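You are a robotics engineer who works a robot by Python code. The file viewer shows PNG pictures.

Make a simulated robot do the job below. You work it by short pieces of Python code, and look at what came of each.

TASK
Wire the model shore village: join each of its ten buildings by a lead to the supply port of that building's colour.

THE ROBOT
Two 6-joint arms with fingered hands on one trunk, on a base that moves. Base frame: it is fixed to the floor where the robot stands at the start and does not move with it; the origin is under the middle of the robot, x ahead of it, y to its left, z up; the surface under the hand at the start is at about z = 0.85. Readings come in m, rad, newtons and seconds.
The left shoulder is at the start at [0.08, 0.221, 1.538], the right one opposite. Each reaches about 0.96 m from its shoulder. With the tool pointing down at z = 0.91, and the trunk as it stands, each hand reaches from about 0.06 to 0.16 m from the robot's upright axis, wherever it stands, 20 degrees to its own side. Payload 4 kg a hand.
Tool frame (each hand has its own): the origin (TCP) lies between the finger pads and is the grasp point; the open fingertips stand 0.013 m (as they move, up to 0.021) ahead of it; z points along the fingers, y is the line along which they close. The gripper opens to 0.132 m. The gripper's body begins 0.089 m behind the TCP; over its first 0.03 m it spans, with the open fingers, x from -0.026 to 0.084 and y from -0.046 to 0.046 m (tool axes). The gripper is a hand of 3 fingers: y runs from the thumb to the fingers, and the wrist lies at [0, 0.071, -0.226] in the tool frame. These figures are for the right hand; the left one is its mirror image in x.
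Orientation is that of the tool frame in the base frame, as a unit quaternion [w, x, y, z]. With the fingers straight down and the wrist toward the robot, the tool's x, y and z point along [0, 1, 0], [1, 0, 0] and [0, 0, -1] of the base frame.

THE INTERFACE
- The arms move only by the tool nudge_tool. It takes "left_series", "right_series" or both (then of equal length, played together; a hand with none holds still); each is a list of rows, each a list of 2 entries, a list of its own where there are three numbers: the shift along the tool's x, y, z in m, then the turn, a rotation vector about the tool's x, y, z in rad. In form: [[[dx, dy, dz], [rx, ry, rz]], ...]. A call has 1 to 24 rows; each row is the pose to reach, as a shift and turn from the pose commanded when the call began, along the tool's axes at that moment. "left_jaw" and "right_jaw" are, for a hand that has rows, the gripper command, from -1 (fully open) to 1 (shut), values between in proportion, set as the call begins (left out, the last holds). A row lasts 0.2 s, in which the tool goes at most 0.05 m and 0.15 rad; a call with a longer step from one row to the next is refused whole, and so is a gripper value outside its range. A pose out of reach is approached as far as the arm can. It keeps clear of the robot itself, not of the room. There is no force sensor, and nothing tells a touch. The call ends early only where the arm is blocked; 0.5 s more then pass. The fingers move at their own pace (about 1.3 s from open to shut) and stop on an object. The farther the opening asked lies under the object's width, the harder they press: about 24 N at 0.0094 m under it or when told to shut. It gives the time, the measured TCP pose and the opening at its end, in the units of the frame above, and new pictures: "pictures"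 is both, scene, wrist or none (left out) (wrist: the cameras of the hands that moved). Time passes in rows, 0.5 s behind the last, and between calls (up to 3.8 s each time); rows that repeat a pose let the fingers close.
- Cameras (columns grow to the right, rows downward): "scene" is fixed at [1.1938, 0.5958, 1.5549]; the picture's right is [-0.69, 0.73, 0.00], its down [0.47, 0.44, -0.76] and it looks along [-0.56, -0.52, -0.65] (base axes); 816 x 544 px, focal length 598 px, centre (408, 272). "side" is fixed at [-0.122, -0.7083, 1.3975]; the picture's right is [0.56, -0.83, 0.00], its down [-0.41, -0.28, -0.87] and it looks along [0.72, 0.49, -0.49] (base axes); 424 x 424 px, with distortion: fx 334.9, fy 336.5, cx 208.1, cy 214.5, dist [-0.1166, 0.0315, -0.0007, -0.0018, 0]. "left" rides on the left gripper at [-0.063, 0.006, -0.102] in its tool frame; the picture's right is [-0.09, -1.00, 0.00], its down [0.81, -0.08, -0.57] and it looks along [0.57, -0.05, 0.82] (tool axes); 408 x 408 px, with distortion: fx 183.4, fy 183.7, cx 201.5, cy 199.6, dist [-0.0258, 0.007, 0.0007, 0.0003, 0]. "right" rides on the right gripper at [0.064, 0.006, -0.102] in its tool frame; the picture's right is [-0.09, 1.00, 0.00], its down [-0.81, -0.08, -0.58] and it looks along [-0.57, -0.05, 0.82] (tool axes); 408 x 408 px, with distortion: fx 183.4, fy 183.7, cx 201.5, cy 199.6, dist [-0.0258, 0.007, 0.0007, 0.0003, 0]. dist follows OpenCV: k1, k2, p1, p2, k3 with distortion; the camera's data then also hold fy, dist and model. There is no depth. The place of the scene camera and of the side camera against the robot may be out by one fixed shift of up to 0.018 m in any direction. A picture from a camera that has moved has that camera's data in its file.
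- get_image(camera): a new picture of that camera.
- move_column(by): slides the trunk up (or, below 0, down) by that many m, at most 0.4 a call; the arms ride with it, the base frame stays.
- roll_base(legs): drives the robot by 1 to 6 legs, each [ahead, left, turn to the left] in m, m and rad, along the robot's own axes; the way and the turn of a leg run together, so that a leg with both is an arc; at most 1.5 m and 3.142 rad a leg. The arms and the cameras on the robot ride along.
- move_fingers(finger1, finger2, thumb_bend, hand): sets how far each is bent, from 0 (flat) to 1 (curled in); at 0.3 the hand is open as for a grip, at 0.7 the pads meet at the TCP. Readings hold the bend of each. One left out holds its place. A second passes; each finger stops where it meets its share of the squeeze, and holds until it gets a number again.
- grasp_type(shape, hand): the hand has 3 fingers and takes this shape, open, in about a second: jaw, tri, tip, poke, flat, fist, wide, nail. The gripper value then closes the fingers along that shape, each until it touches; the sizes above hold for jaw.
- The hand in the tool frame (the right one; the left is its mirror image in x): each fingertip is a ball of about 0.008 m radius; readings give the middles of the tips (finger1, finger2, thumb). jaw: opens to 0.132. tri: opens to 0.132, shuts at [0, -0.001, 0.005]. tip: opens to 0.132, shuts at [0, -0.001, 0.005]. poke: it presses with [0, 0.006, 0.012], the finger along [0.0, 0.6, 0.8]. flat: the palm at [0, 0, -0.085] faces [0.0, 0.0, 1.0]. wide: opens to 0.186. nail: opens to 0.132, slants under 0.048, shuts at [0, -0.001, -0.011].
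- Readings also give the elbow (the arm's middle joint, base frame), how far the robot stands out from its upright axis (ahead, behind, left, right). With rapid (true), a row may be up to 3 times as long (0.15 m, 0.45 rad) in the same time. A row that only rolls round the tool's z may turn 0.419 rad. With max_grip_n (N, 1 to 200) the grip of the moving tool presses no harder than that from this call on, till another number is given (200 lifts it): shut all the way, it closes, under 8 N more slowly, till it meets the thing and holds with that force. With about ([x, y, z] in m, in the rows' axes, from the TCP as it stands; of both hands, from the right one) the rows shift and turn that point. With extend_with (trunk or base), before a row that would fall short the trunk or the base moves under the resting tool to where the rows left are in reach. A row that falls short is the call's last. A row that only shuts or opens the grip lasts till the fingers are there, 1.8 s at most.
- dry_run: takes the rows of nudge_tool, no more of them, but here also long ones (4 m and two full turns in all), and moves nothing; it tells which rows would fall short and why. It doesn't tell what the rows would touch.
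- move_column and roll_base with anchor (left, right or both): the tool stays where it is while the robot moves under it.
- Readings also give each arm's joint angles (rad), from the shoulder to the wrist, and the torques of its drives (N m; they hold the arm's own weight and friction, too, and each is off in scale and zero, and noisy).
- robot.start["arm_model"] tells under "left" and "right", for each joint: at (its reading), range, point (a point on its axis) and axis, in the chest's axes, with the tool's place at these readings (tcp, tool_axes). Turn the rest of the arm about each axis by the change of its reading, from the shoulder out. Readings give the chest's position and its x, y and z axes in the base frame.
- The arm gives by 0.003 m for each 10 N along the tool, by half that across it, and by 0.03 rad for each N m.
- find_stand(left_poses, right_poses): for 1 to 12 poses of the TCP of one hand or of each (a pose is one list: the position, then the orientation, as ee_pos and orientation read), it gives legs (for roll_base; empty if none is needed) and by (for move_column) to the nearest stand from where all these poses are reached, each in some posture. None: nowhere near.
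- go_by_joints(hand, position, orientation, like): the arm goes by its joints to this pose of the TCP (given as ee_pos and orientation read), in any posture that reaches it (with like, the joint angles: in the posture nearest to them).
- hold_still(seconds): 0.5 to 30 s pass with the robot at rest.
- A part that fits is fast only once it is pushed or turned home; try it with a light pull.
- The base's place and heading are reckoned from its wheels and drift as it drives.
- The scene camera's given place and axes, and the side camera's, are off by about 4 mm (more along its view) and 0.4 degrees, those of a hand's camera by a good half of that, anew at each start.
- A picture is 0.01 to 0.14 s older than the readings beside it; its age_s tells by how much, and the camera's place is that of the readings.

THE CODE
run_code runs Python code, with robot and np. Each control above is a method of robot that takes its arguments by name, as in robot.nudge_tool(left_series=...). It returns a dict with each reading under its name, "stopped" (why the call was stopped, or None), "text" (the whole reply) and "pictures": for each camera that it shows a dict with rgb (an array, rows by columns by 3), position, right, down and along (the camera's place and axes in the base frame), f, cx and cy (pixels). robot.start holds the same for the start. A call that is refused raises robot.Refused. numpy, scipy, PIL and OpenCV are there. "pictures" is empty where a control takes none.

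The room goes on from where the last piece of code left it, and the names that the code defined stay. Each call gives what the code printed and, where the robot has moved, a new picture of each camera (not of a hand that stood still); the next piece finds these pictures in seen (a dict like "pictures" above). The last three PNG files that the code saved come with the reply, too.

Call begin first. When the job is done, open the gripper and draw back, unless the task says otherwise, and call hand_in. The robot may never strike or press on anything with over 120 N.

Request:
begin()

```text
The code runs in /workdir/runs/start0.
t: 0.0
left_ee_pos: [0.729, 0.2199, 1.0069]
left_orientation: [0.175, 0.685, 0.685, 0.175]
left_grip_width: 0.1319
left_shape: jaw
left_bend: [0.3, 0.3, 0.3]
left_fingertips: [[-0.0119, 0.0734, 0.005], [0.0119, 0.0743, 0.0046], [0.0002, -0.0752, 0.0034]]
left_joint angles: [0.0, 0.639, 0.0, 0.99, 0.0, -1.826, 0.0]
left_joint torques: [-1.69, 20.85, 1.1, 6.53, 0.0, 0.03, 0.23]
left_elbow: [0.3359, 0.2207, 1.2588]
right_ee_pos: [0.6515, -0.2001, 0.9857]
right_orientation: [0.0, 0.707, 0.707, -0.001]
right_grip_width: 0.1317
right_shape: jaw
right_bend: [0.3, 0.3, 0.3]
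right_fingertips: [[0.0118, 0.0739, 0.0051], [-0.0115, 0.0737, 0.0052], [-0.0006, -0.0752, 0.0038]]
right_joint angles: [-0.031, 0.894, 0.0, 0.435, 0.023, -2.025, 0.035]
right_joint torques: [1.83, 23.24, 2.79, 4.9, -0.3, -0.21, -0.01]
right_elbow: [0.3986, -0.2144, 1.3346]
trunk travel left (down, up): [-0.791, 0.049]
robot x, y, heading: [0.0011, 0.0011, -0.003]
stands out: [0.807, 0.29, 0.293, 0.295]
chest position: [0.0063, -0.0004, 1.5383]
chest axes: [[1.0, 0.0, -0.0038], [0.0, 1.0, -0.0001], [0.0038, 0.0001, 1.0]]
at 0 s; pictures: scene, right, left, side
```

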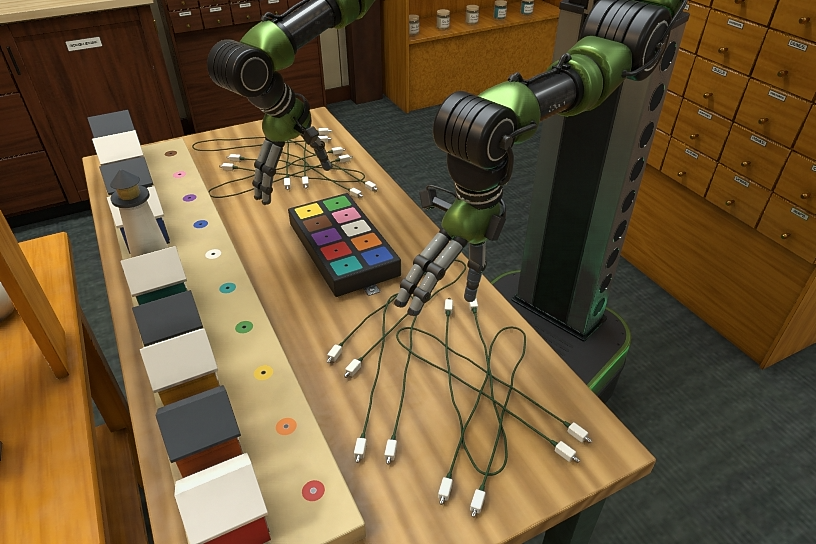

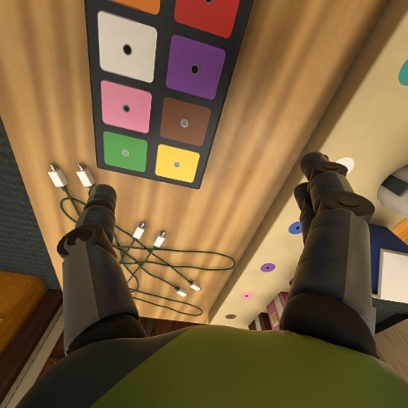

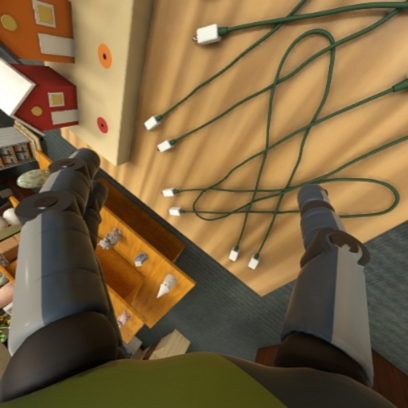

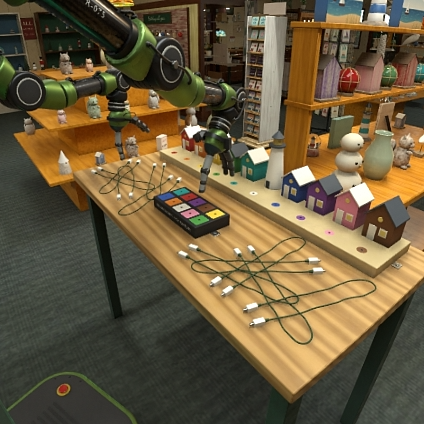

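```python
import numpy as np, cv2
from PIL import Image
print(robot.start.keys())
print(robot.start['arm_model'])
for k,v in robot.start['pictures'].items():
    print(k,{a:(b if a!='rgb' else b.shape) for a,b in v.items()})
def save(img,name,s=2,box=None):
    if box is not None:
        img=img[box[1]:box[3],box[0]:box[2]]
    Image.fromarray(cv2.resize(np.ascontiguousarray(img),None,fx=s,fy=s,interpolation=cv2.INTER_CUBIC)).save(name)
P=robot.start['pictures']
save(P['scene']['rgb'],'a.png',3.5,(280,240,680,544))
save(P['scene']['rgb'],'b.png',4,(150,100,430,310))
save(P['side']['rgb'],'c.png',4,(60,120,424,400))
```

```text
dict_keys(['stopped', 'text', 't', 'left_ee_pos', 'left_orientation', 'left_grip_width', 'left_shape', 'left_bend', 'left_fingertips', 'left_joint angles', 'left_joint torques', 'left_elbow', 'right_ee_pos', 'right_orientation', 'right_grip_width', 'right_shape', 'right_bend', 'right_fingertips', 'right_joint angles', 'right_joint torques', 'right_elbow', 'trunk travel left (down, up)', 'robot x, y, heading', 'stands out', 'chest position', 'chest axes', 'pictures', 'arm_model'])
{'left': {'at': [0.0, 0.63931, 0.0, 0.99013, -0.00017, -1.82474, -0.00052], 'range': [[-1.8675, 1.8675], [-1.15192, 2.16421], [0.0, 0.0], [0.03491, 2.56563], [-2.86234, 2.86234], [-2.00713, 2.00713], [-3.00197, 3.00197]], 'point': [[0.0737, 0.2207, 0.1041], [0.0741, 0.2207, 0.0004], [0.1416, 0.2207, -0.0896], [0.3294, 0.2207, -0.2769], [0.441, 0.2207, -0.3079], [0.6731, 0.2207, -0.2934], [0.6598, 0.2207, -0.3621]], 'axis': [[-0.0038, -0.0001, 1.0], [0.0, -1.0, -0.0001], [0.0, 0.0, 0.0], [0.0, -1.0, -0.0001], [-0.998, 0.0001, -0.0625], [0.0, -1.0, -0.0002], [0.1903, -0.0002, 0.9817]], 'slides': [False, False, False, False, False, False, False], 'tcp': [0.7207, 0.2207, -0.5249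], 'tool_axes': [[0.0006, 1.0, 0.0001], [0.8744, -0.0006, 0.4852], [0.4852, -0.0002, -0.8744]]}, 'right': {'at': [-0.03211, 0.89308, 0.0, 0.43546, 0.02286, -2.02406, 0.03473], 'range': [[-1.8675, 1.8675], [-1.15192, 2.16421], [0.0, 0.0], [0.03491, 2.56563], [-2.86234, 2.86234], [-2.00713, 2.00713], [-3.00197, 3.00197]], 'point': [[0.0737, -0.2209, 0.104], [0.0741, -0.2209, 0.0004], [0.162, -0.2181, -0.0698], [0.3906, -0.2108, -0.2039], [0.488, -0.2076, -0.2666], [0.7138, -0.2004, -0.3216], [0.6692, -0.2004, -0.3755]], 'axis': [[0.0038, 0.0001, -1.0], [0.0321, -0.9995, 0.0001], [0.0, 0.0, 0.0], [0.0321, -0.9995, 0.0001], [0.9712, 0.0312, -0.2362], [0.0267, -0.9994, -0.0222], [-0.6381, 0.0, -0.7699]], 'slides': [False, False, False, False, False, False, False], 'tcp': [0.6445, -0.2004, -0.5476], 'tool_axes': [[0.0001, 1.0, 0.0], [1.0, -0.0001, 0.0061], [0.0061, 0.0, -1.0]]}}
scene {'position': array([1.1938, 0.5958, 1.5549]), 'right': array([-0.6857,  0.7279,  0.    ]), 'down': array([ 0.4696,  0.4424, -0.764 ]), 'along': array([-0.5561, -0.5239, -0.6452]), 'f': 597.9, 'cx': 408.0, 'cy': 272.0, 'age_s': 0.02, 'rgb': (544, 816, 3)}
right {'position': array([ 0.6589, -0.1368,  1.0883]), 'right': array([ 0.9956, -0.0934, -0.0024]), 'down': array([-0.075 , -0.8144,  0.5754]), 'along': array([-0.0557, -0.5727, -0.8178]), 'f': 183.4, 'cx': 201.5, 'cy': 199.6, 'fy': 183.7, 'dist': array([-0.0258,  0.007 ,  0.0007,  0.0003,  0.    ]), 'model': 'radial', 'age_s': 0.031, 'rgb': (408, 408, 3)}
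left {'position': array([0.6849, 0.1566, 1.1001]), 'right': array([-0.8746, -0.0915, -0.4762]), 'down': array([-0.3408,  0.8144,  0.4697]), 'along': array([ 0.3448,  0.573 , -0.7435]), 'f': 183.4, 'cx': 201.5, 'cy': 199.6, 'fy': 183.7, 'dist': array([-0.0258,  0.007 ,  0.0007,  0.0003,  0.    ]), 'model': 'radial', 'age_s': 0.022, 'rgb': (408, 408, 3)}
side {'position': array([-0.122 , -0.7083,  1.3975]), 'right': array([ 0.5625, -0.8268,  0.    ]), 'down': array([-0.4065, -0.2765, -0.8708]), 'along': array([ 0.72  ,  0.4898, -0.4916]), 'f': 334.9, 'cx': 208.1, 'cy': 214.5, 'fy': 336.5, 'dist': array([-0.1166,  0.0315, -0.0007, -0.0018,  0.    ]), 'model': 'radial', 'age_s': 0.049, 'rgb': (424, 424, 3)}
at 0 s; pictures: a.png, b.png, c.png
```

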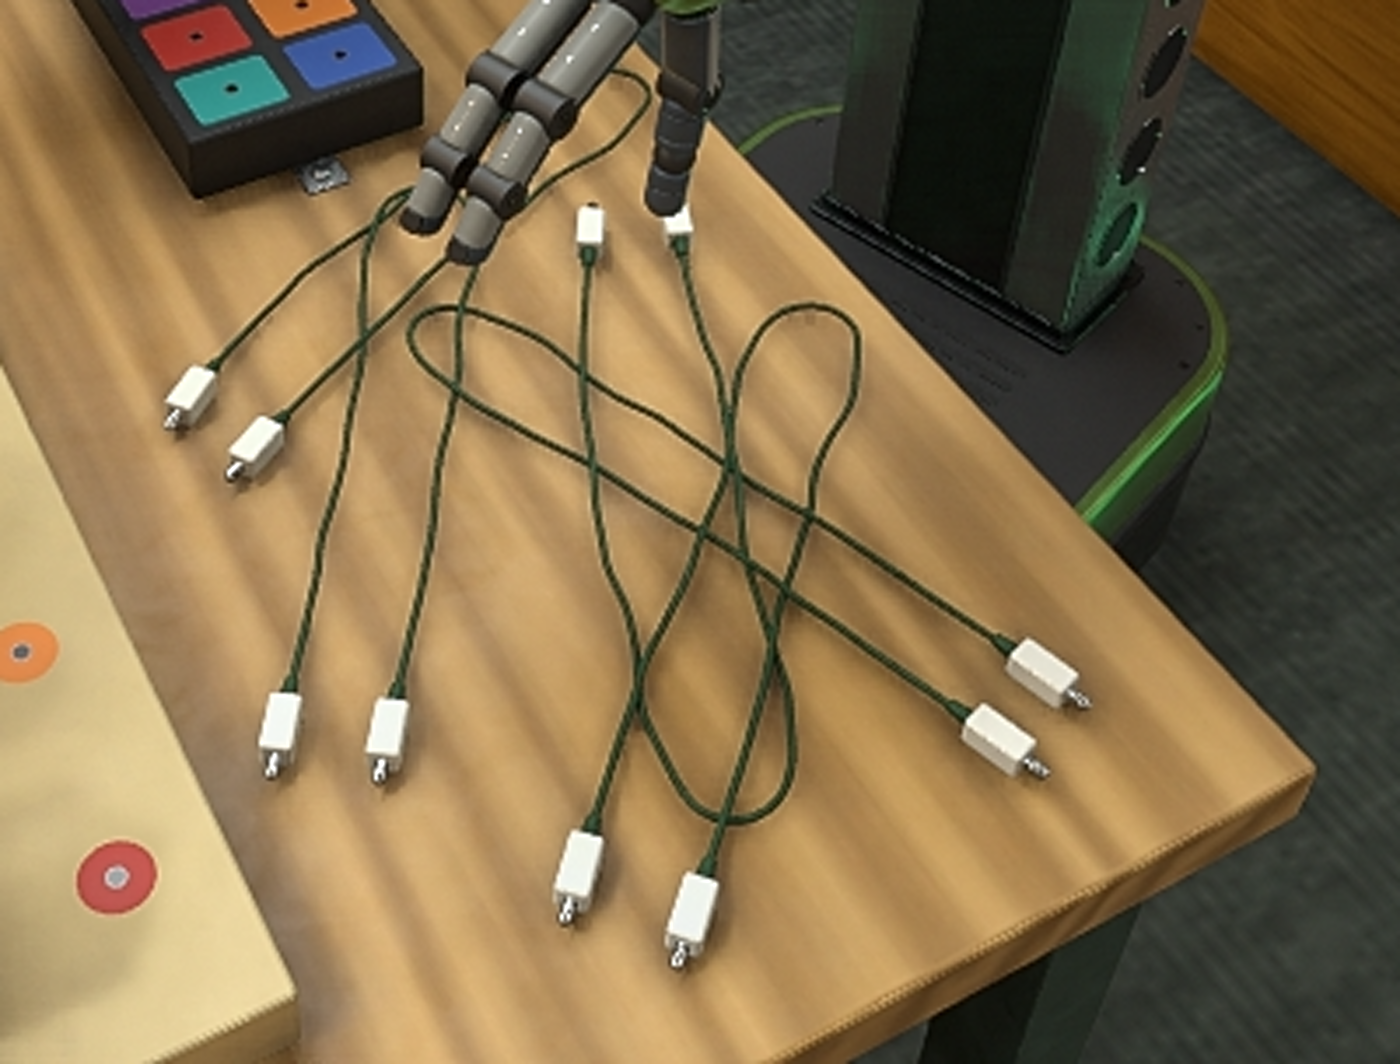

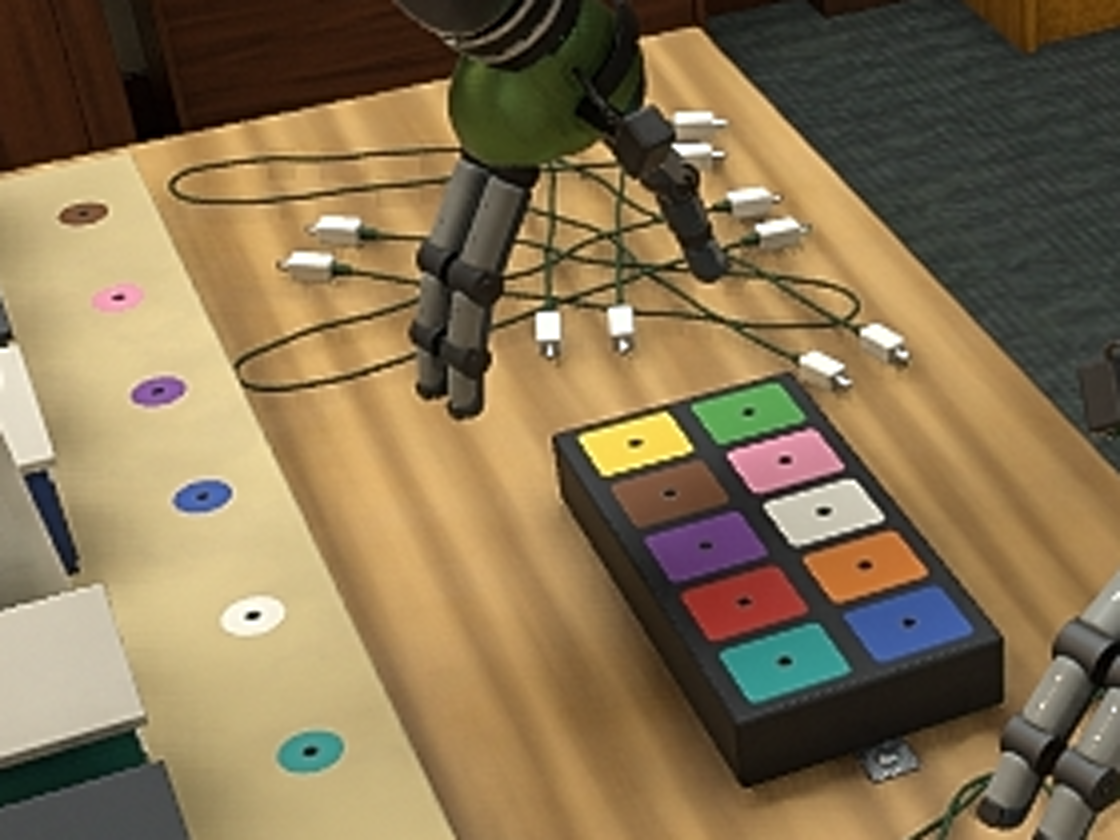

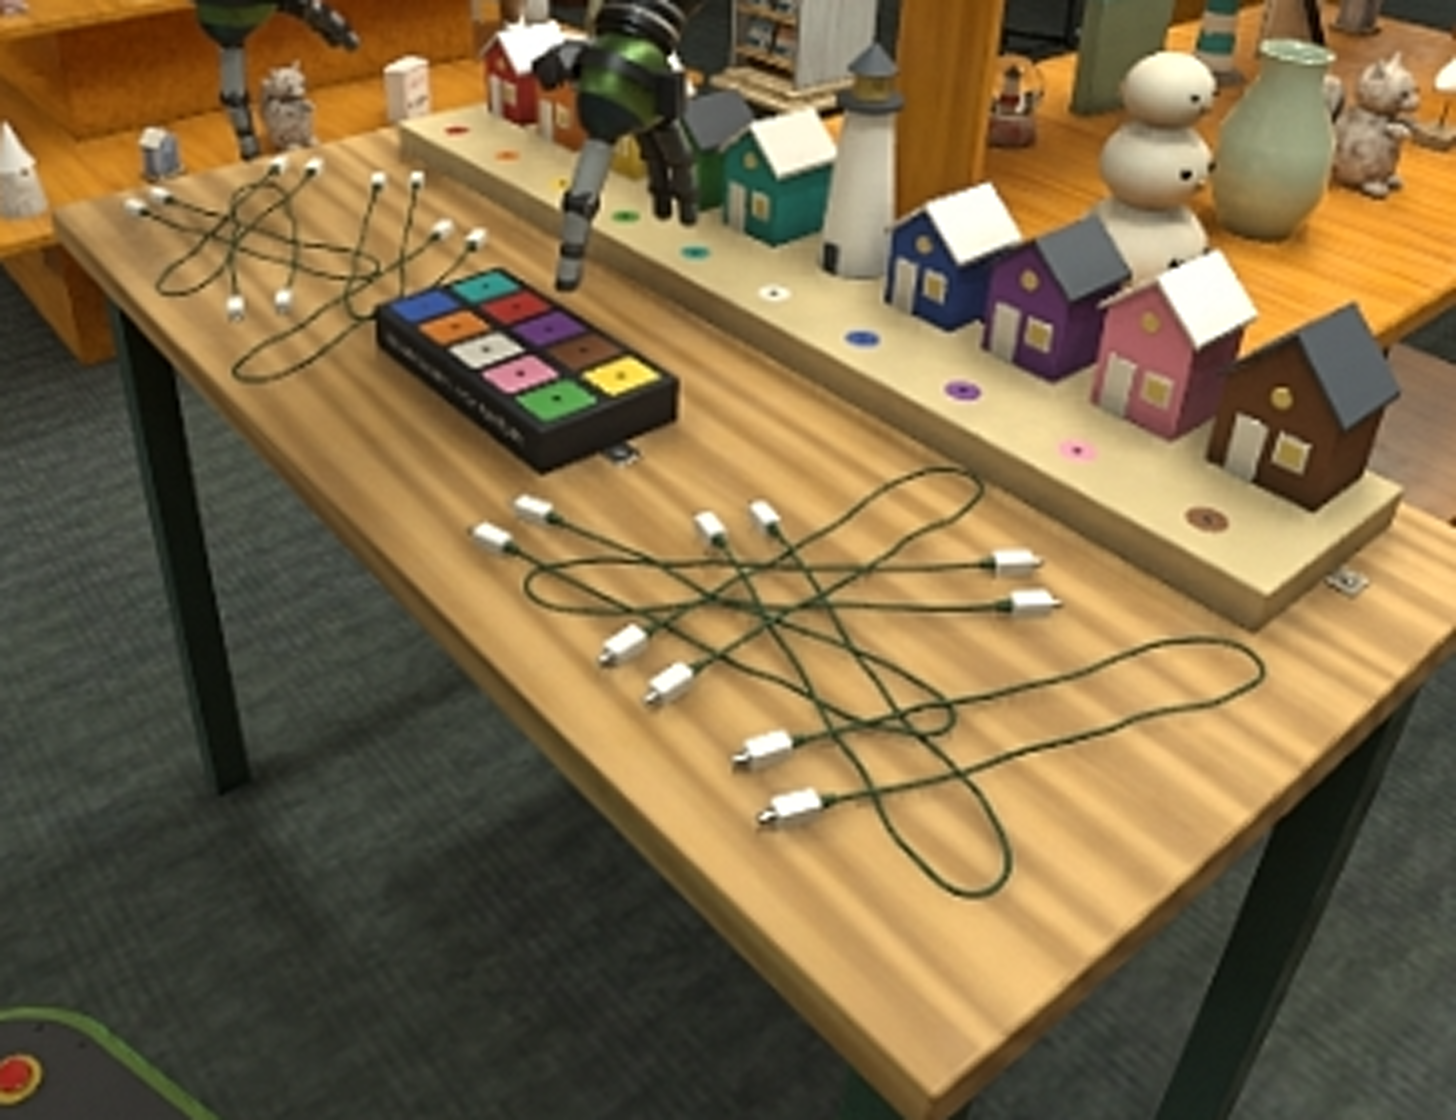

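```python
import time
from scipy.spatial.transform import Rotation as Rot
from scipy.optimize import least_squares
np.set_printoptions(precision=4,suppress=True,linewidth=160)
def camR(c): return np.stack([c['right'],c['down'],c['along']],1)
def camK(c): return np.array([[c['f'],0,c['cx']],[0,c.get('fy',c['f']),c['cy']],[0,0,1.]])
def camD(c): return np.array(c.get('dist',np.zeros(5)),float)
def ray(c,uv):
    n=cv2.undistortPointsIter(np.array(uv,float).reshape(1,1,2),camK(c),camD(c),None,None,(3,50,1e-9)).ravel()
    d=camR(c)@np.array([n[0],n[1],1]); return np.array(c['position']),d/np.linalg.norm(d)
def onz(c,uv,z):
    o,d=ray(c,uv); return o+d*(z-o[2])/d[2]
def proj(c,p):
    p=np.atleast_2d(p); q=(p-c['position'])@camR(c)
    x=q[:,0]/q[:,2]; y=q[:,1]/q[:,2]; r2=x*x+y*y; k=camD(c)
    s=1+k[0]*r2+k[1]*r2*r2+k[4]*r2**3
    xd=x*s+2*k[2]*x*y+k[3]*(r2+2*x*x); yd=y*s+k[2]*(r2+2*y*y)+2*k[3]*x*y
    o=np.stack([c['f']*xd+c['cx'],c.get('fy',c['f'])*yd+c['cy']],1)
    return o if len(o)>1 else o[0]
def tri(rays):
    A=np.zeros((3,3));b=np.zeros(3)
    for o,d in rays:
        M=np.eye(3)-np.outer(d,d);A+=M;b+=M@o
    p=np.linalg.solve(A,b)
    return p,[np.linalg.norm(np.cross(p-o,d)) for o,d in rays]
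S=P['scene'];D=P['side'];RC=P['right']
sc={'brown':(170.7,153),'pink':(179.5,174),'purple':(189.3,197.6),'blue':(200.4,224),'white':(213,253.8),'teal':(227.3,287.6),'green':(244,327),'yellow':(263.5,372.5),'orange':(286,426),'red':(313,490.3)}
sd={'brown':(361.7,249.3),'pink':(329,232.4),'purple':(300.5,217.2),'blue':(275.3,204.3),'white':(253.2,193),'teal':(233.5,182.8),'green':(216,173.8),'orange':(186.6,158.6),'red':(174,152.4)}
for k in sd: print(k,*tri([ray(S,sc[k]),ray(D,sd[k])]))
sc2={'yellow':(308.5,210.5),'green':(337,202.7),'brown':(317.3,223),'pink':(346,214.8),'purple':(326.3,236),'white':(355.6,227.6),'red':(336,250.2),'orange':(366,241),'teal':(346,265),'blue':(377,255.4)}
sd2={'yellow':(214.8,213.5),'green':(198.8,219.3),'brown':(205.8,207.3),'pink':(189.8,213),'purple':(197.2,201.3),'white':(181.4,207),'red':(189.2,196),'orange':(173.8,201.3),'teal':(181.6,190.7),'blue':(166.2,196)}
rc2={'yellow':(176.3,164),'green':(125,152.3),'brown':(184.3,123),'pink':(126,108),'purple':(194.5,69.3),'white':(127,49.5)}
for k in sd2:
    r=[ray(S,sc2[k]),ray(D,sd2[k])]
    print(k,*tri(r), tri(r+[ray(RC,rc2[k])]) if k in rc2 else '')
for uv in [(654,460),(325,107),(83,157)]: print(onz(S,uv,.85))
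```

```text
brown [ 0.6828 -0.642   0.888 ] [np.float64(0.010753567792522224), np.float64(0.010753567792522008)]
pink [ 0.7182 -0.5427  0.8878] [np.float64(0.009916350742844682), np.float64(0.009916350742844955)]
purple [ 0.7544 -0.443   0.8885] [np.float64(0.009732966299761454), np.float64(0.009732966299761572)]
blue [ 0.7898 -0.3435  0.8886] [np.float64(0.008977328877383), np.float64(0.008977328877382944)]
white [ 0.8249 -0.2446  0.8888] [np.float64(0.008371559277480923), np.float64(0.008371559277481186)]
teal [ 0.8602 -0.1452  0.8899] [np.float64(0.007623855410762261), np.float64(0.007623855410762226)]
green [ 0.8955 -0.0456  0.8906] [np.float64(0.0071166670909678246), np.float64(0.007116667090967766)]
orange [0.9652 0.1514 0.8929] [np.float64(0.006112250365283749), np.float64(0.006112250365283719)]
red [0.9996 0.2493 0.8931] [np.float64(0.0051905611716955265), np.float64(0.005190561171695525)]
yellow [ 0.6246 -0.2172  0.8939] [np.float64(0.007020237376330548), np.float64(0.007020237376330555)] (array([ 0.6228, -0.219 ,  0.8944]), [np.float64(0.00749448663161646), np.float64(0.006846781561206303), np.float64(0.0017671022756052476)])
green [ 0.569  -0.1965  0.894 ] [np.float64(0.0070981933776925665), np.float64(0.007098193377692701)] (array([ 0.5678, -0.1989,  0.8944]), [np.float64(0.008231221251353083), np.float64(0.0062175352701715385), np.float64(0.002472233238316652)])
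brown [ 0.641  -0.1718  0.8945] [np.float64(0.007459772803787948), np.float64(0.007459772803787974)] (array([ 0.6384, -0.175 ,  0.8947]), [np.float64(0.00839824921771237), np.float64(0.007141669908272054), np.float64(0.0026633538817115872)])
pink [ 0.5852 -0.1514  0.8941] [np.float64(0.006620927936548469), np.float64(0.0066209279365483315)] (array([ 0.5832, -0.155 ,  0.8942]), [np.float64(0.00814431813929042), np.float64(0.005771708139115166), np.float64(0.003356901142198954)])
purple [ 0.6576 -0.1263  0.8958] [np.float64(0.007404781998233357), np.float64(0.007404781998233184)] (array([ 0.654 , -0.1309,  0.8954]), [np.float64(0.008711139391660882), np.float64(0.007374592957282576), np.float64(0.0036875257607119)])
white [ 0.6014 -0.1061  0.8944] [np.float64(0.006286487679331545), np.float64(0.00628648767933154)] (array([ 0.5984, -0.111 ,  0.8939]), [np.float64(0.008059338518532348), np.float64(0.005956530982259138), np.float64(0.004149471393103357)])
red [ 0.674  -0.0811  0.8959] [np.float64(0.00751166466202046), np.float64(0.007511664662020482)] 
orange [ 0.6177 -0.0613  0.8949] [np.float64(0.006603454284629047), np.float64(0.006603454284628847)] 
teal [ 0.6908 -0.0356  0.8971] [np.float64(0.007311105257177898), np.float64(0.007311105257177888)] 
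blue [ 0.6337 -0.0156  0.8953] [np.float64(0.006104827647884698), np.float64(0.006104827647884769)] 
[0.644  0.5279 0.85  ]
[ 0.2355 -0.6165  0.85  ]
[ 0.8066 -0.8255  0.85  ]
at 0 s; pictures: none, as the robot has not moved
```

```python
AM=robot.start['arm_model']
last=robot.start
LOG=[]
def upd(r):
    global last
    last=r
    if r.get('stopped'): print('STOPPED:',r['stopped'])
    return r
def q2R(q): return Rot.from_quat([q[1],q[2],q[3],q[0]]).as_matrix()
def R2q(R):
    q=Rot.from_matrix(R).as_quat(); return [float(q[3]),float(q[0]),float(q[1]),float(q[2])]
def pose(h,r=None):
    r=r or last
    return np.array(r[h+'_ee_pos'],float),q2R(r[h+'_orientation'])
def chest(r=None):
    r=r or last
    return np.array(r['chest position'],float),np.array(r['chest axes'],float).T
def rv(a): return Rot.from_rotvec(a).as_matrix()
def fk_c(h,q,pts=False):
    m=AM[h];R=np.eye(3);t=np.zeros(3);PP=[];AX=[]
    for i in range(7):
        a=np.array(m['axis'][i]);p=np.array(m['point'][i])
        PP.append(R@p+t);AX.append(R@a)
        if i==2: continue
        Ri=rv(a/np.linalg.norm(a)*(q[i]-m['at'][i]))
        t=t+R@(p-Ri@p);R=R@Ri
    o=(R@np.array(m['tcp'])+t,R@np.array(m['tool_axes']).T)
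    return o+(np.array(PP),np.array(AX)) if pts else o
def fk(h,q,ch=None):
    c,Rc=ch or chest();p,R=fk_c(h,q);return c+Rc@p,Rc@R
for h in('left','right'):
    print(last[h+'_ee_pos'],last[h+'_orientation'],last[h+'_joint angles']);print(fk(h,last[h+'_joint angles']),pose(h))
for sh in ['tri','tip','nail']:
    r=upd(robot.grasp_type(shape=sh,hand='right'));print(sh,r['right_grip_width'],r['right_bend'],r['right_fingertips'])
    for g in (0.4,0.78,1):
        r=upd(robot.nudge_tool(right_series=[[[0,0,0],[0,0,0]]],right_jaw=g,pictures='both'));print('  ',g,r['right_grip_width'],r['right_bend'],r['right_fingertips'],r['right_ee_pos'])
        if g==0.78:
            a=cv2.resize(r['pictures']['right']['rgb'],None,fx=2,fy=2,interpolation=cv2.INTER_CUBIC)
            b=cv2.resize(r['pictures']['scene']['rgb'][100:236,230:366],None,fx=6,fy=6,interpolation=cv2.INTER_CUBIC)
            Image.fromarray(np.hstack([a,b])).save(sh+'.png')
print(r['text'])
```

```text
[0.729, 0.2199, 1.0069] [0.175, 0.685, 0.685, 0.175] [0.0, 0.639, 0.0, 0.99, 0.0, -1.826, 0.0]
(array([0.7245, 0.2203, 1.0103]), array([[ 0.0001,  0.8771,  0.4804],
       [ 1.    , -0.0001, -0.0001],
       [-0.0001,  0.4804, -0.8771]])) (array([0.729 , 0.2199, 1.0069]), array([[ 0.    ,  0.8775,  0.4796],
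       [ 1.    ,  0.    ,  0.    ],
       [ 0.    ,  0.4796, -0.8775]]))
[0.6515, -0.2001, 0.9857] [0.0, 0.707, 0.707, -0.001] [-0.031, 0.894, 0.0, 0.435, 0.023, -2.025, 0.035]
(array([ 0.6489, -0.2015,  0.9887]), array([[ 0.0014,  1.    ,  0.0018],
       [ 1.    , -0.0014, -0.0001],
       [-0.0001,  0.0018, -1.    ]])) (array([ 0.6515, -0.2001,  0.9857]), array([[-0.    ,  1.    , -0.0014],
       [ 1.    , -0.    , -0.0014],
       [-0.0014, -0.0014, -1.    ]]))
tri 0.1317 [0.3, 0.3, 0.3] [[0.0118, 0.0739, 0.0051], [-0.0115, 0.0737, 0.0052], [-0.0006, -0.0752, 0.0038]]
   0.4 0.0389 [0.58, 0.58, 0.58] [[0.0122, 0.0275, 0.0041], [-0.0115, 0.0275, 0.0052], [-0.0002, -0.0283, 0.0046]] [0.6513, -0.2006, 0.9857]
   0.78 0.0157 [0.65, 0.65, 0.65] [[0.012, 0.0162, 0.0048], [-0.012, 0.0159, 0.0052], [-0.0003, -0.016, 0.0041]] [0.6513, -0.2006, 0.9857]
   1 0.0 [0.73, 0.73, 0.74] [[0.0126, 0.0012, 0.0035], [-0.0123, 0.0016, 0.003], [-0.0011, -0.0025, 0.0012]] [0.6513, -0.2006, 0.9857]
tip 0.132 [0.34, 0.34, 0.3] [[0.012, 0.0661, 0.007], [-0.0121, 0.0663, 0.008], [0.0001, -0.0684, 0.0074]]
   0.4 0.0392 [0.58, 0.58, 0.58] [[0.012, 0.028, 0.005], [-0.012, 0.0277, 0.0056], [-0.0001, -0.028, 0.0041]] [0.6513, -0.2006, 0.9857]
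   0.78 0.0128 [0.66, 0.66, 0.67] [[0.0121, 0.0151, 0.0049], [-0.0121, 0.0155, 0.0053], [0.0, -0.0147, 0.0037]] [0.6513, -0.2006, 0.9857]
   1 0.0 [0.72, 0.72, 0.71] [[0.0122, 0.0036, 0.0041], [-0.0117, 0.0029, 0.0043], [0.0, 0.0002, 0.0019]] [0.6513, -0.2006, 0.9857]
nail 0.1309 [0.35, 0.35, 0.3] [[0.0123, 0.0653, 0.0083], [-0.0128, 0.0649, 0.0083], [-0.0001, -0.0712, 0.0059]]
   0.4 0.0402 [0.62, 0.62, 0.48] [[0.012, 0.0276, -0.0107], [-0.0123, 0.0285, -0.0109], [0.0001, -0.0291, -0.012]] [0.6513, -0.2006, 0.9857]
   0.78 0.0143 [0.72, 0.72, 0.52] [[0.0122, 0.0149, -0.0114], [-0.0124, 0.0141, -0.0106], [0.0008, -0.0154, -0.012]] [0.6513, -0.2006, 0.9857]
   1 0.0 [0.78, 0.78, 0.63] [[0.0122, 0.0018, -0.013], [-0.0123, 0.0019, -0.013], [-0.0002, -0.0008, -0.0167]] [0.6513, -0.2006, 0.9857]
t: 18.7
left_ee_pos: [0.729, 0.22, 1.0068]
left_orientation: [0.174, 0.685, 0.686, 0.175]
left_grip_width: 0.1319
left_shape: jaw
left_bend: [0.3, 0.3, 0.3]
left_fingertips: [[-0.0119, 0.0734, 0.005], [0.0119, 0.0743, 0.0046], [0.0002, -0.0752, 0.0034]]
left_joint angles: [0.0, 0.641, 0.0, 0.988, 0.0, -1.826, 0.0]
left_joint torques: [-1.55, 20.97, 1.17, 6.42, 0.0, 0.06, 0.22]
left_elbow: [0.333, 0.2215, 1.2611]
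right_ee_pos: [0.6513, -0.2006, 0.9857]
right_orientation: [-0.001, 0.707, 0.707, -0.002]
right_grip_width: 0.0
right_shape: nail
right_bend: [0.78, 0.78, 0.63]
right_fingertips: [[0.0122, 0.0018, -0.013], [-0.0123, 0.0019, -0.013], [-0.0002, -0.0008, -0.0167]]
right_joint angles: [-0.031, 0.895, 0.0, 0.431, 0.023, -2.023, 0.033]
right_joint torques: [1.94, 23.56, 2.57, 5.09, -0.25, -0.17, 0.06]
right_elbow: [0.3986, -0.2144, 1.3346]
right joints allow a turn about the tool's z of: [2.967, -2.967]
trunk travel left (down, up): [-0.791, 0.049]
robot x, y, heading: [0.0011, 0.0011, -0.003]
stands out: [0.807, 0.29, 0.293, 0.295]
chest position: [0.0063, -0.0004, 1.5383]
chest axes: [[1.0, 0.0, -0.0038], [0.0, 1.0, -0.0001], [0.0038, 0.0001, 1.0]]
at 19 s; pictures: scene, right, side, tri.png, tip.png, nail.png
```

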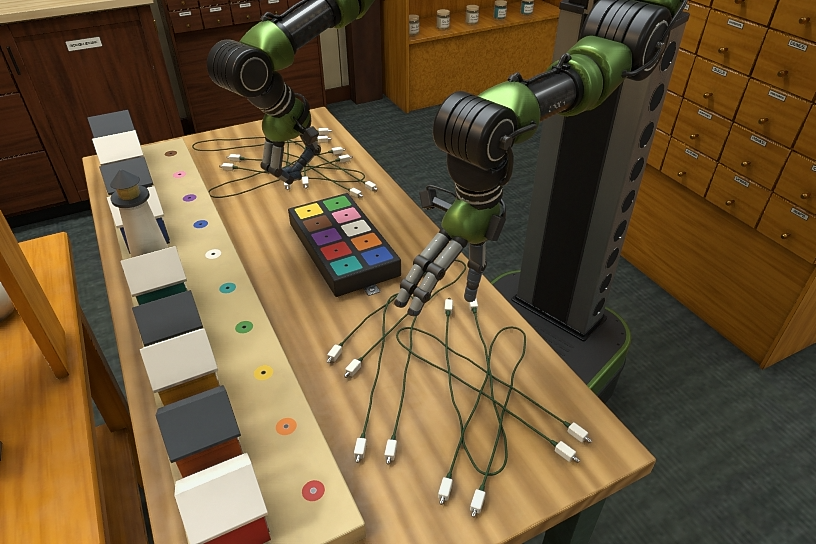

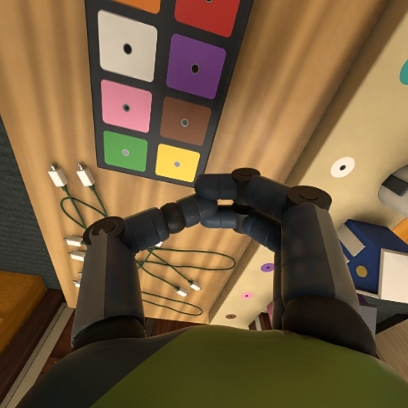

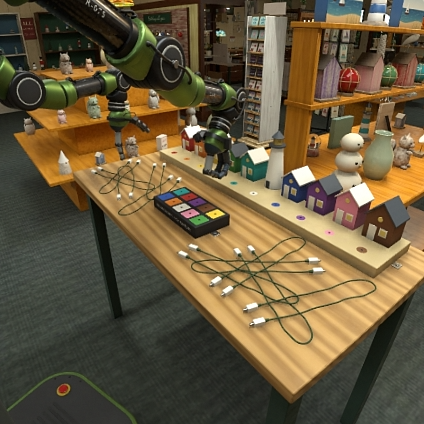

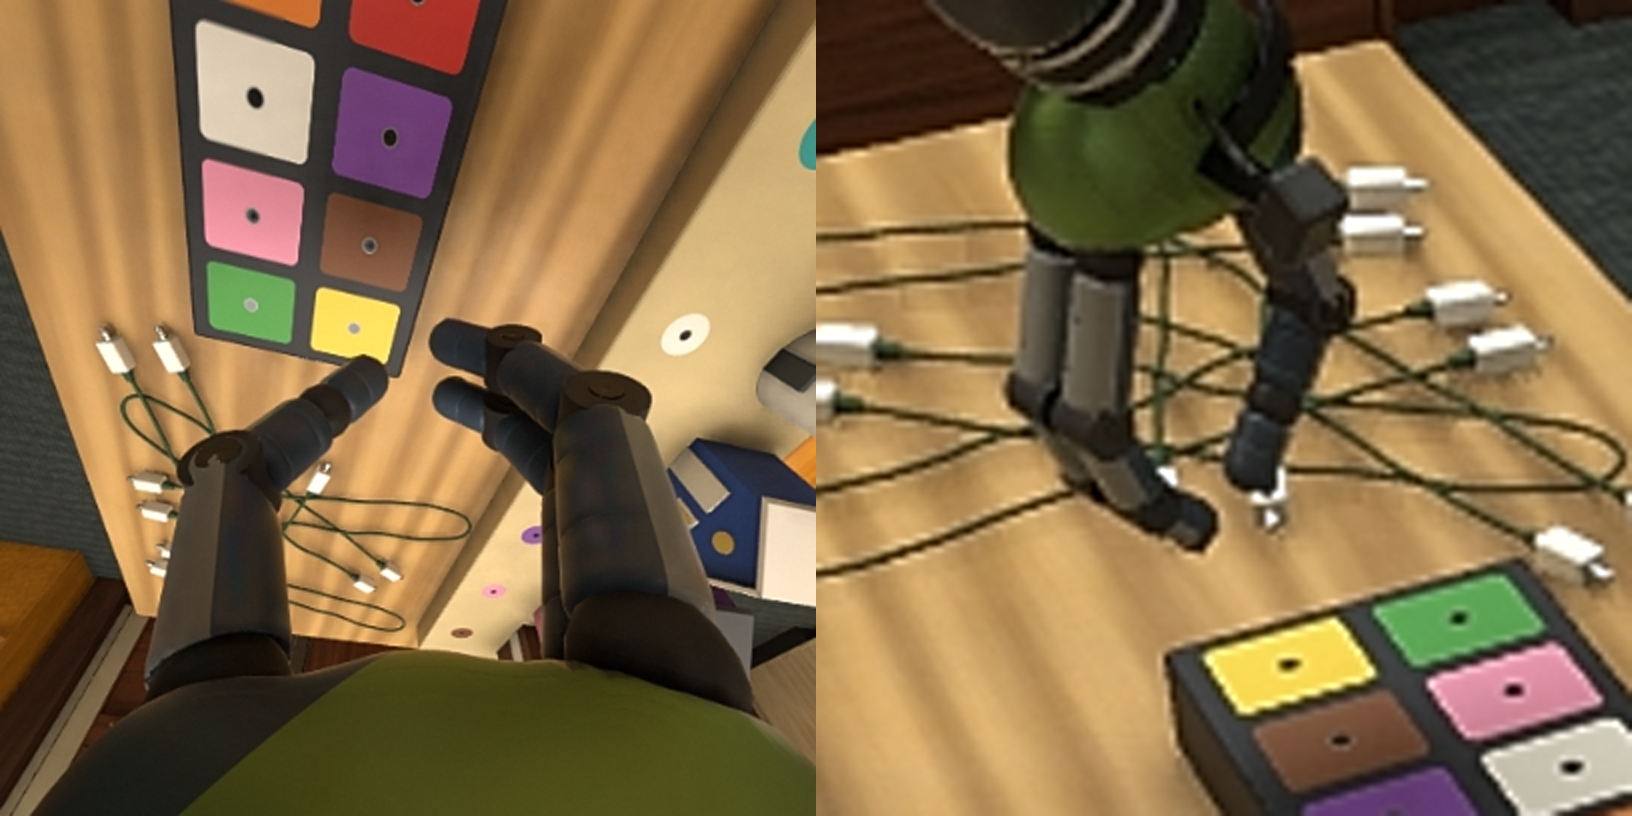

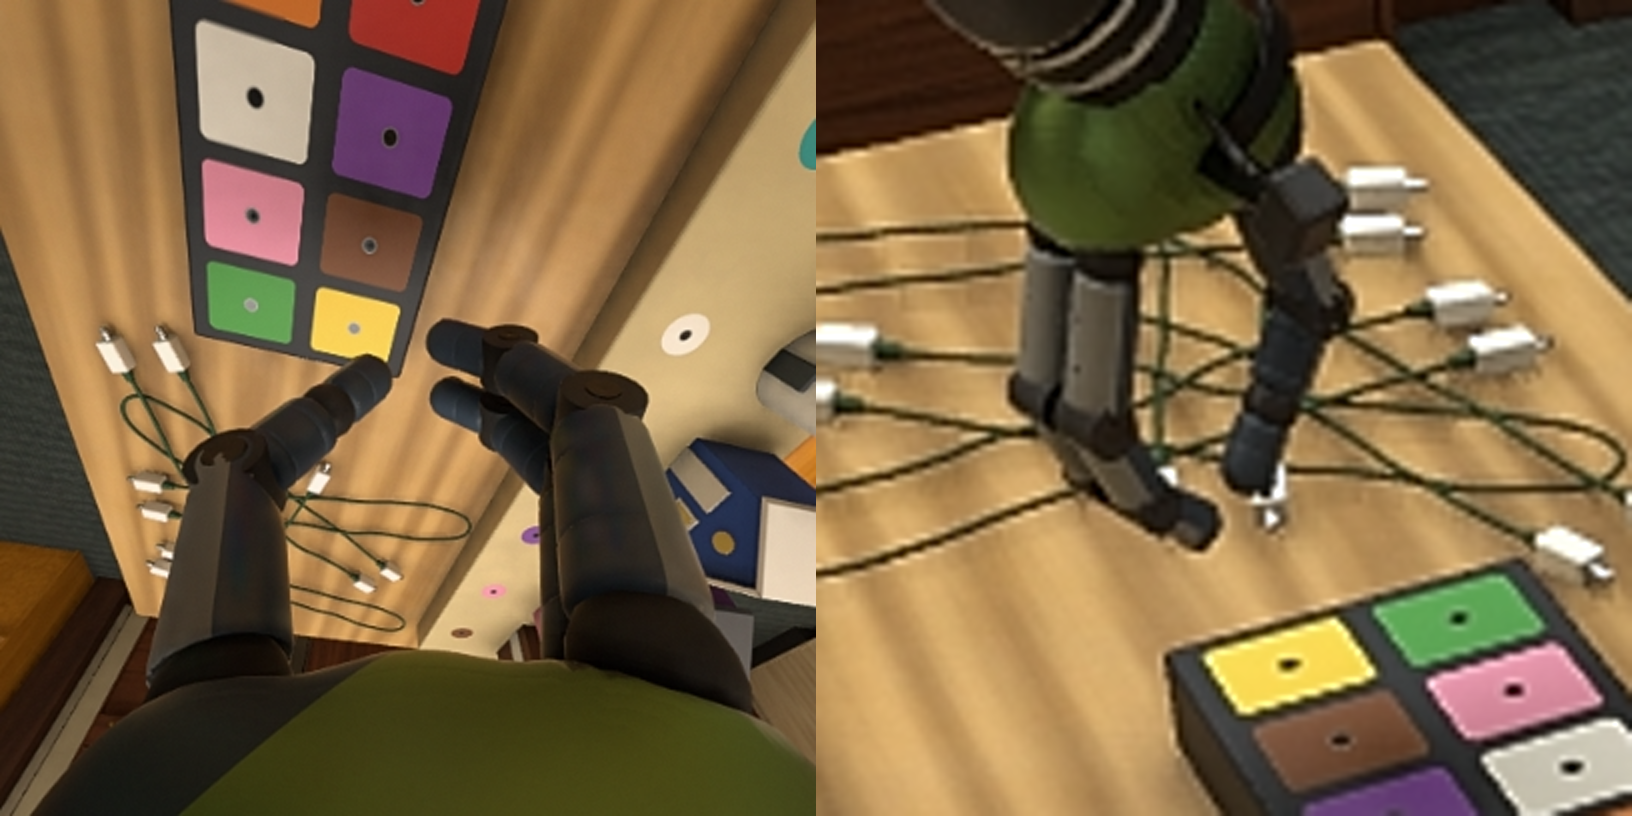

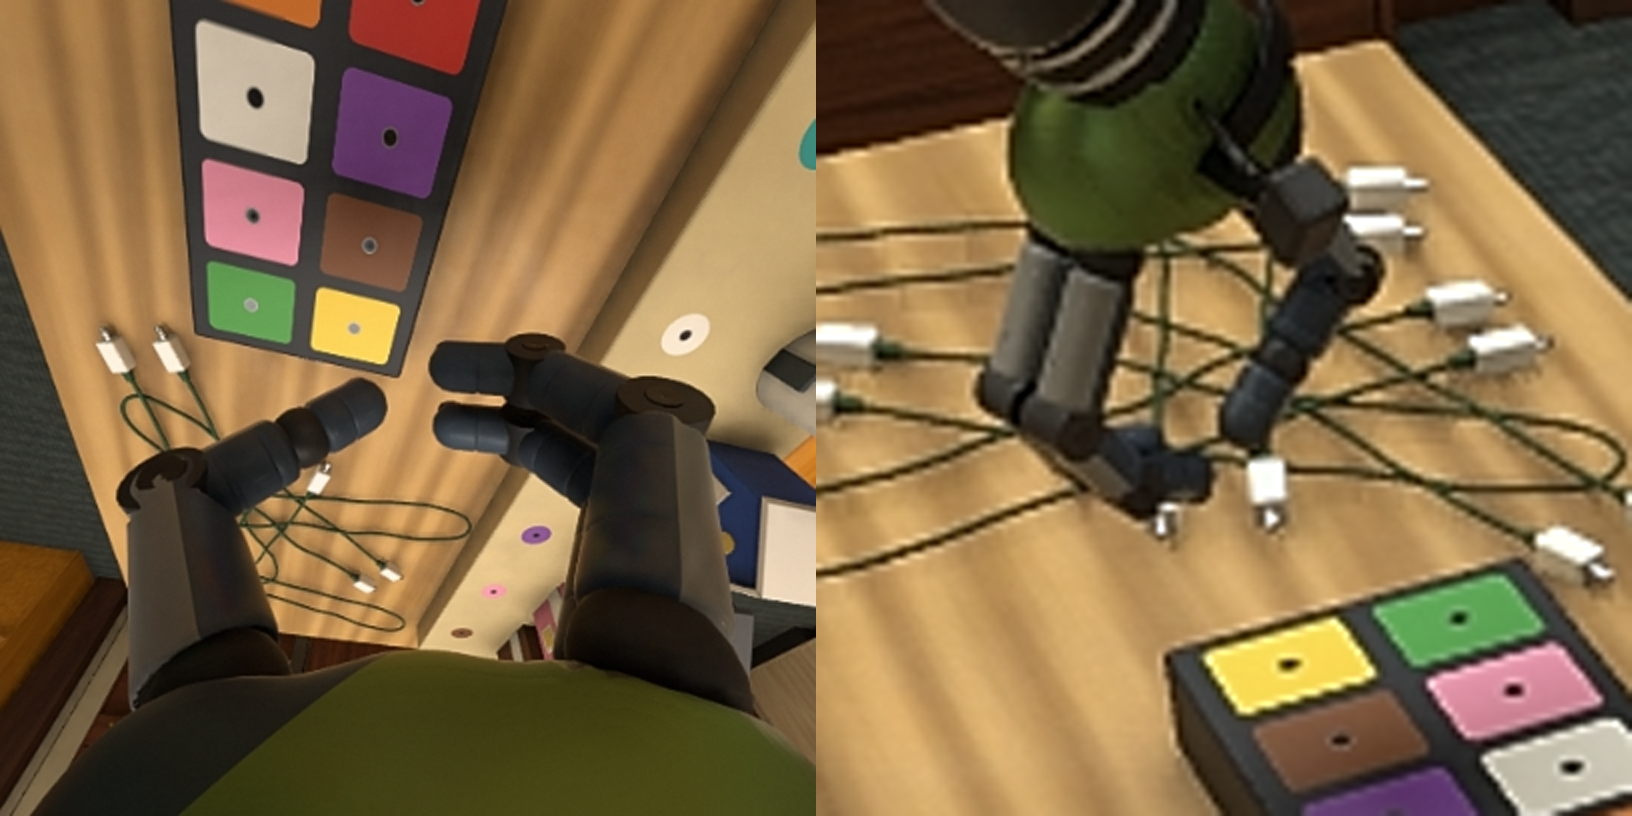

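```python
JI=[0,1,3,4,5,6]
RNG={h:np.array(AM[h]['range']) for h in AM}
def ik_from(h,p,R,q0,ch=None,it=40):
    c,Rc=ch or chest(); pc=Rc.T@(p-c); Rt=Rc.T@R; q=np.array(q0,float)
    for _ in range(it):
        pp,RR,PP,AX=fk_c(h,q,True)
        e=np.r_[pc-pp,Rot.from_matrix(Rt@RR.T).as_rotvec()*0.3]
        if np.linalg.norm(e)<2e-5: break
        J=np.array([np.r_[np.cross(AX[i],pp-PP[i]),AX[i]*0.3] for i in JI]).T
        dq=np.linalg.solve(J.T@J+1e-5*np.eye(6),J.T@e); dq*=min(1,0.5/np.abs(dq).max()); q[JI]+=dq
    return q,np.linalg.norm(e)
def margin(h,q): return float(np.min(np.minimum(q[JI]-RNG[h][JI,0],RNG[h][JI,1]-q[JI])))
def wrapq(q):
    q=q.copy()
    for i in (4,5,6): q[i]=(q[i]+np.pi)%(2*np.pi)-np.pi
    return q
def ik_all(h,p,R,ch=None):
    out=[]
    for seed in ([0,.3,0,1.3,0,-1,0],[0,.3,0,1.3,1.5,-1,2],[0,.3,0,1.3,-1.5,-1,-2],[0,.3,0,1.3,0,-1,3]):
        q,e=ik_from(h,p,R,seed,ch,60)
        if e<1e-3 and q[3]>0 and abs(q[0])<2:
            q=wrapq(q);q2=q.copy();q2[4]+=np.pi;q2[5]*=-1;q2[6]+=np.pi
            q2,_=ik_from(h,p,R,wrapq(q2),ch)
            return sorted([q,wrapq(q2)],key=lambda a:-margin(h,a))
    return out
def curq(h): return np.array(last[h+'_joint angles'],float)
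def interp(p0,R0,p1,R1,dp=0.04,dr=0.12,nmin=1):
    w=Rot.from_matrix(R0.T@R1).as_rotvec()
    n=max(nmin,int(np.ceil(np.linalg.norm(p1-p0)/dp)),int(np.ceil(np.linalg.norm(w)/dr)))
    return [(p0+(p1-p0)*k/n,R0@rv(w*k/n)) for k in range(1,n+1)]
def checkpath(h,path,q=None,ch=None):
    q=curq(h) if q is None else q;mm=9;mj=0;me=0
    for p,R in path:
        q2,e=ik_from(h,p,R,q,ch);mm=min(mm,margin(h,q2));mj=max(mj,np.abs(q2-q).max());me=max(me,e);q=q2
    return dict(margin=round(mm,3),jump=round(float(mj),3),err=round(float(me),4),q=q)
def rows_of(p0,R0,path): return [[[float(x) for x in R0.T@(p-p0)],[float(x) for x in Rot.from_matrix(R0.T@R).as_rotvec()]] for p,R in path]
def follow(h,path,pictures=None,jaw=None,force=False,**kw):
    c=checkpath(h,path)
    if not force and (c['margin']<0.02 or c['err']>2e-3 or c['jump']>0.8): raise RuntimeError('bad path %s'%c)
    i=0
    while i<len(path):
        seg=path[i:i+20];i+=20
        p0,R0=pose(h);a={h+'_series':rows_of(p0,R0,seg)};a.update(kw)
        if jaw is not None:a[h+'_jaw']=jaw
        if pictures and i>=len(path):a['pictures']=pictures
        r=upd(robot.nudge_tool(**a))
        if r['stopped']: break
    return r
def goto(h,p,R=None,dp=0.04,dr=0.12,hold=1,**kw):
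    p0,R0=pose(h);R=R0 if R is None else R;p=np.array(p,float)
    return follow(h,interp(p0,R0,p,R,dp,dr)+[(p,R)]*hold,**kw)
upd(robot.grasp_type(shape='jaw',hand='right'))
for h,s in(('left',1),('right',-1)):
    Rn=pose('left')[1]
    p=np.array([0.5,s*0.25,1.15]);print(h,checkpath(h,interp(*pose(h),p,Rn)))
    print(ik_all(h,p,Rn))
```

```text
left {'margin': -0.518, 'jump': 0.212, 'err': 0.0, 'q': array([ 0.0785,  0.1677,  0.    ,  2.1586, -0.028 , -2.525 , -0.0978])}
[array([0.0786, 0.1678, 0.    , 2.1582, 3.1138, 2.5249, 3.044 ]), array([ 0.0785,  0.1677,  0.    ,  2.1586, -0.028 , -2.525 , -0.0978])]
right {'margin': -0.518, 'jump': 0.56, 'err': 0.0, 'q': array([ 0.0774,  0.1674,  0.    ,  2.1588, -0.0253, -2.5252, -0.0984])}
[array([0.0777, 0.1677, 0.    , 2.1579, 3.116 , 2.5245, 3.0427]), array([ 0.0773,  0.1674,  0.    ,  2.1588, -0.0253, -2.5252, -0.0984])]
at 22 s; pictures: scene, right, side
```

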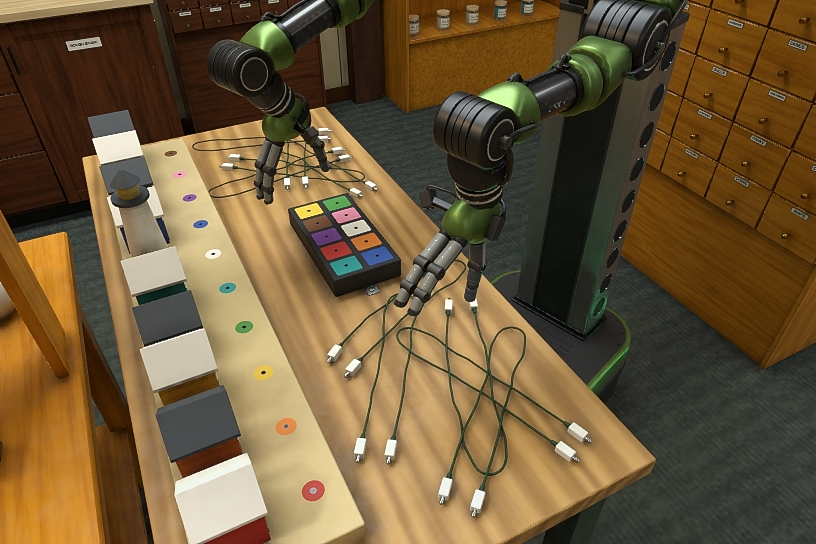

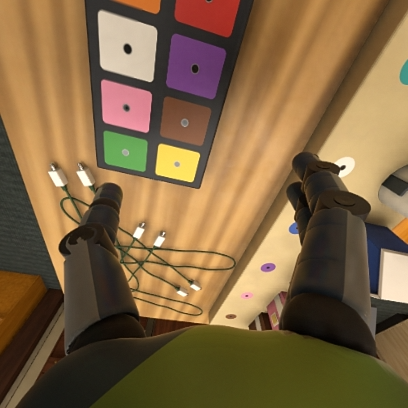

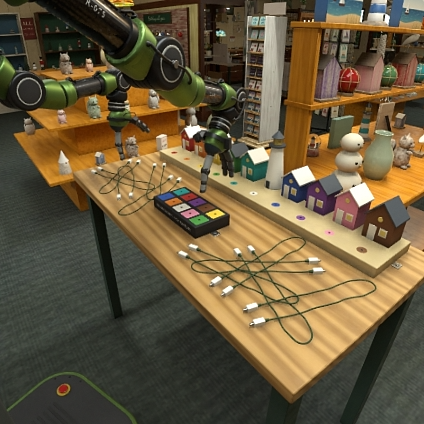

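```python
def jpath(h,q1,q0=None,dp=0.04,dr=0.12,dq=0.2):
    q0=curq(h) if q0 is None else q0;q1=np.array(q1,float);n=2
    while True:
        ps=[fk(h,q0+(q1-q0)*k/n) for k in range(n+1)]
        ok=all(np.linalg.norm(a[0]-b[0])<dp and Rot.from_matrix(a[1].T@b[1]).magnitude()<dr for a,b in zip(ps,ps[1:])) and np.abs(q1-q0).max()/n<dq
        if ok: return ps[1:]
        n+=1
HOME={'left':np.array([0.25,0.0,0,2.0,0,-1.1,0.]),'right':np.array([0.25,0.0,0,2.0,0,-1.1,0.])}
for h in HOME:
    pa=jpath(h,HOME[h]);print(h,len(pa),pa[-1],min(p[2] for p,_ in pa),checkpath(h,pa))
    r=follow(h,pa+[pa[-1]],force=True);print(pose(h)[0],curq(h))
a=np.array([0.6828,-0.642]);b=np.array([0.9996,0.2493]);v=(b-a)/np.linalg.norm(b-a);u=np.array([v[1],-v[0]]);ang=np.arctan2(u[1],u[0]);print(ang,u@a,v@(a+b)/2)
```

```text
left 11 (array([0.6541, 0.3668, 1.2067]), array([[-0.2473, -0.0264,  0.9686],
       [ 0.9689, -0.0068,  0.2472],
       [ 0.    ,  0.9996,  0.0273]])) 1.013837625923243 {'margin': 0.247, 'jump': 0.092, 'err': 0.0, 'q': array([ 0.25,  0.  ,  0.  ,  2.  , -0.  , -1.1 ,  0.  ])}
[0.6515 0.3673 1.2091] [ 0.257 -0.007  0.     2.021  0.009 -1.114 -0.009]
right 16 (array([ 0.6529, -0.3664,  1.2063]), array([[ 0.2474, -0.0274,  0.9685],
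       [ 0.9689,  0.0068, -0.2473],
       [ 0.0002,  0.9996,  0.0283]])) 0.9674005865099846 {'margin': 0.052, 'jump': 0.1, 'err': 0.0, 'q': array([ 0.25,  0.  ,  0.  ,  2.  , -0.  , -1.1 ,  0.  ])}
[ 0.6499 -0.367   1.2082] [ 0.257 -0.016  0.     2.025  0.007 -1.107 -0.009]
-0.34150924259885485 0.8583804263400588 0.09671507729541845
at 30 s; pictures: scene, right, left, side
```

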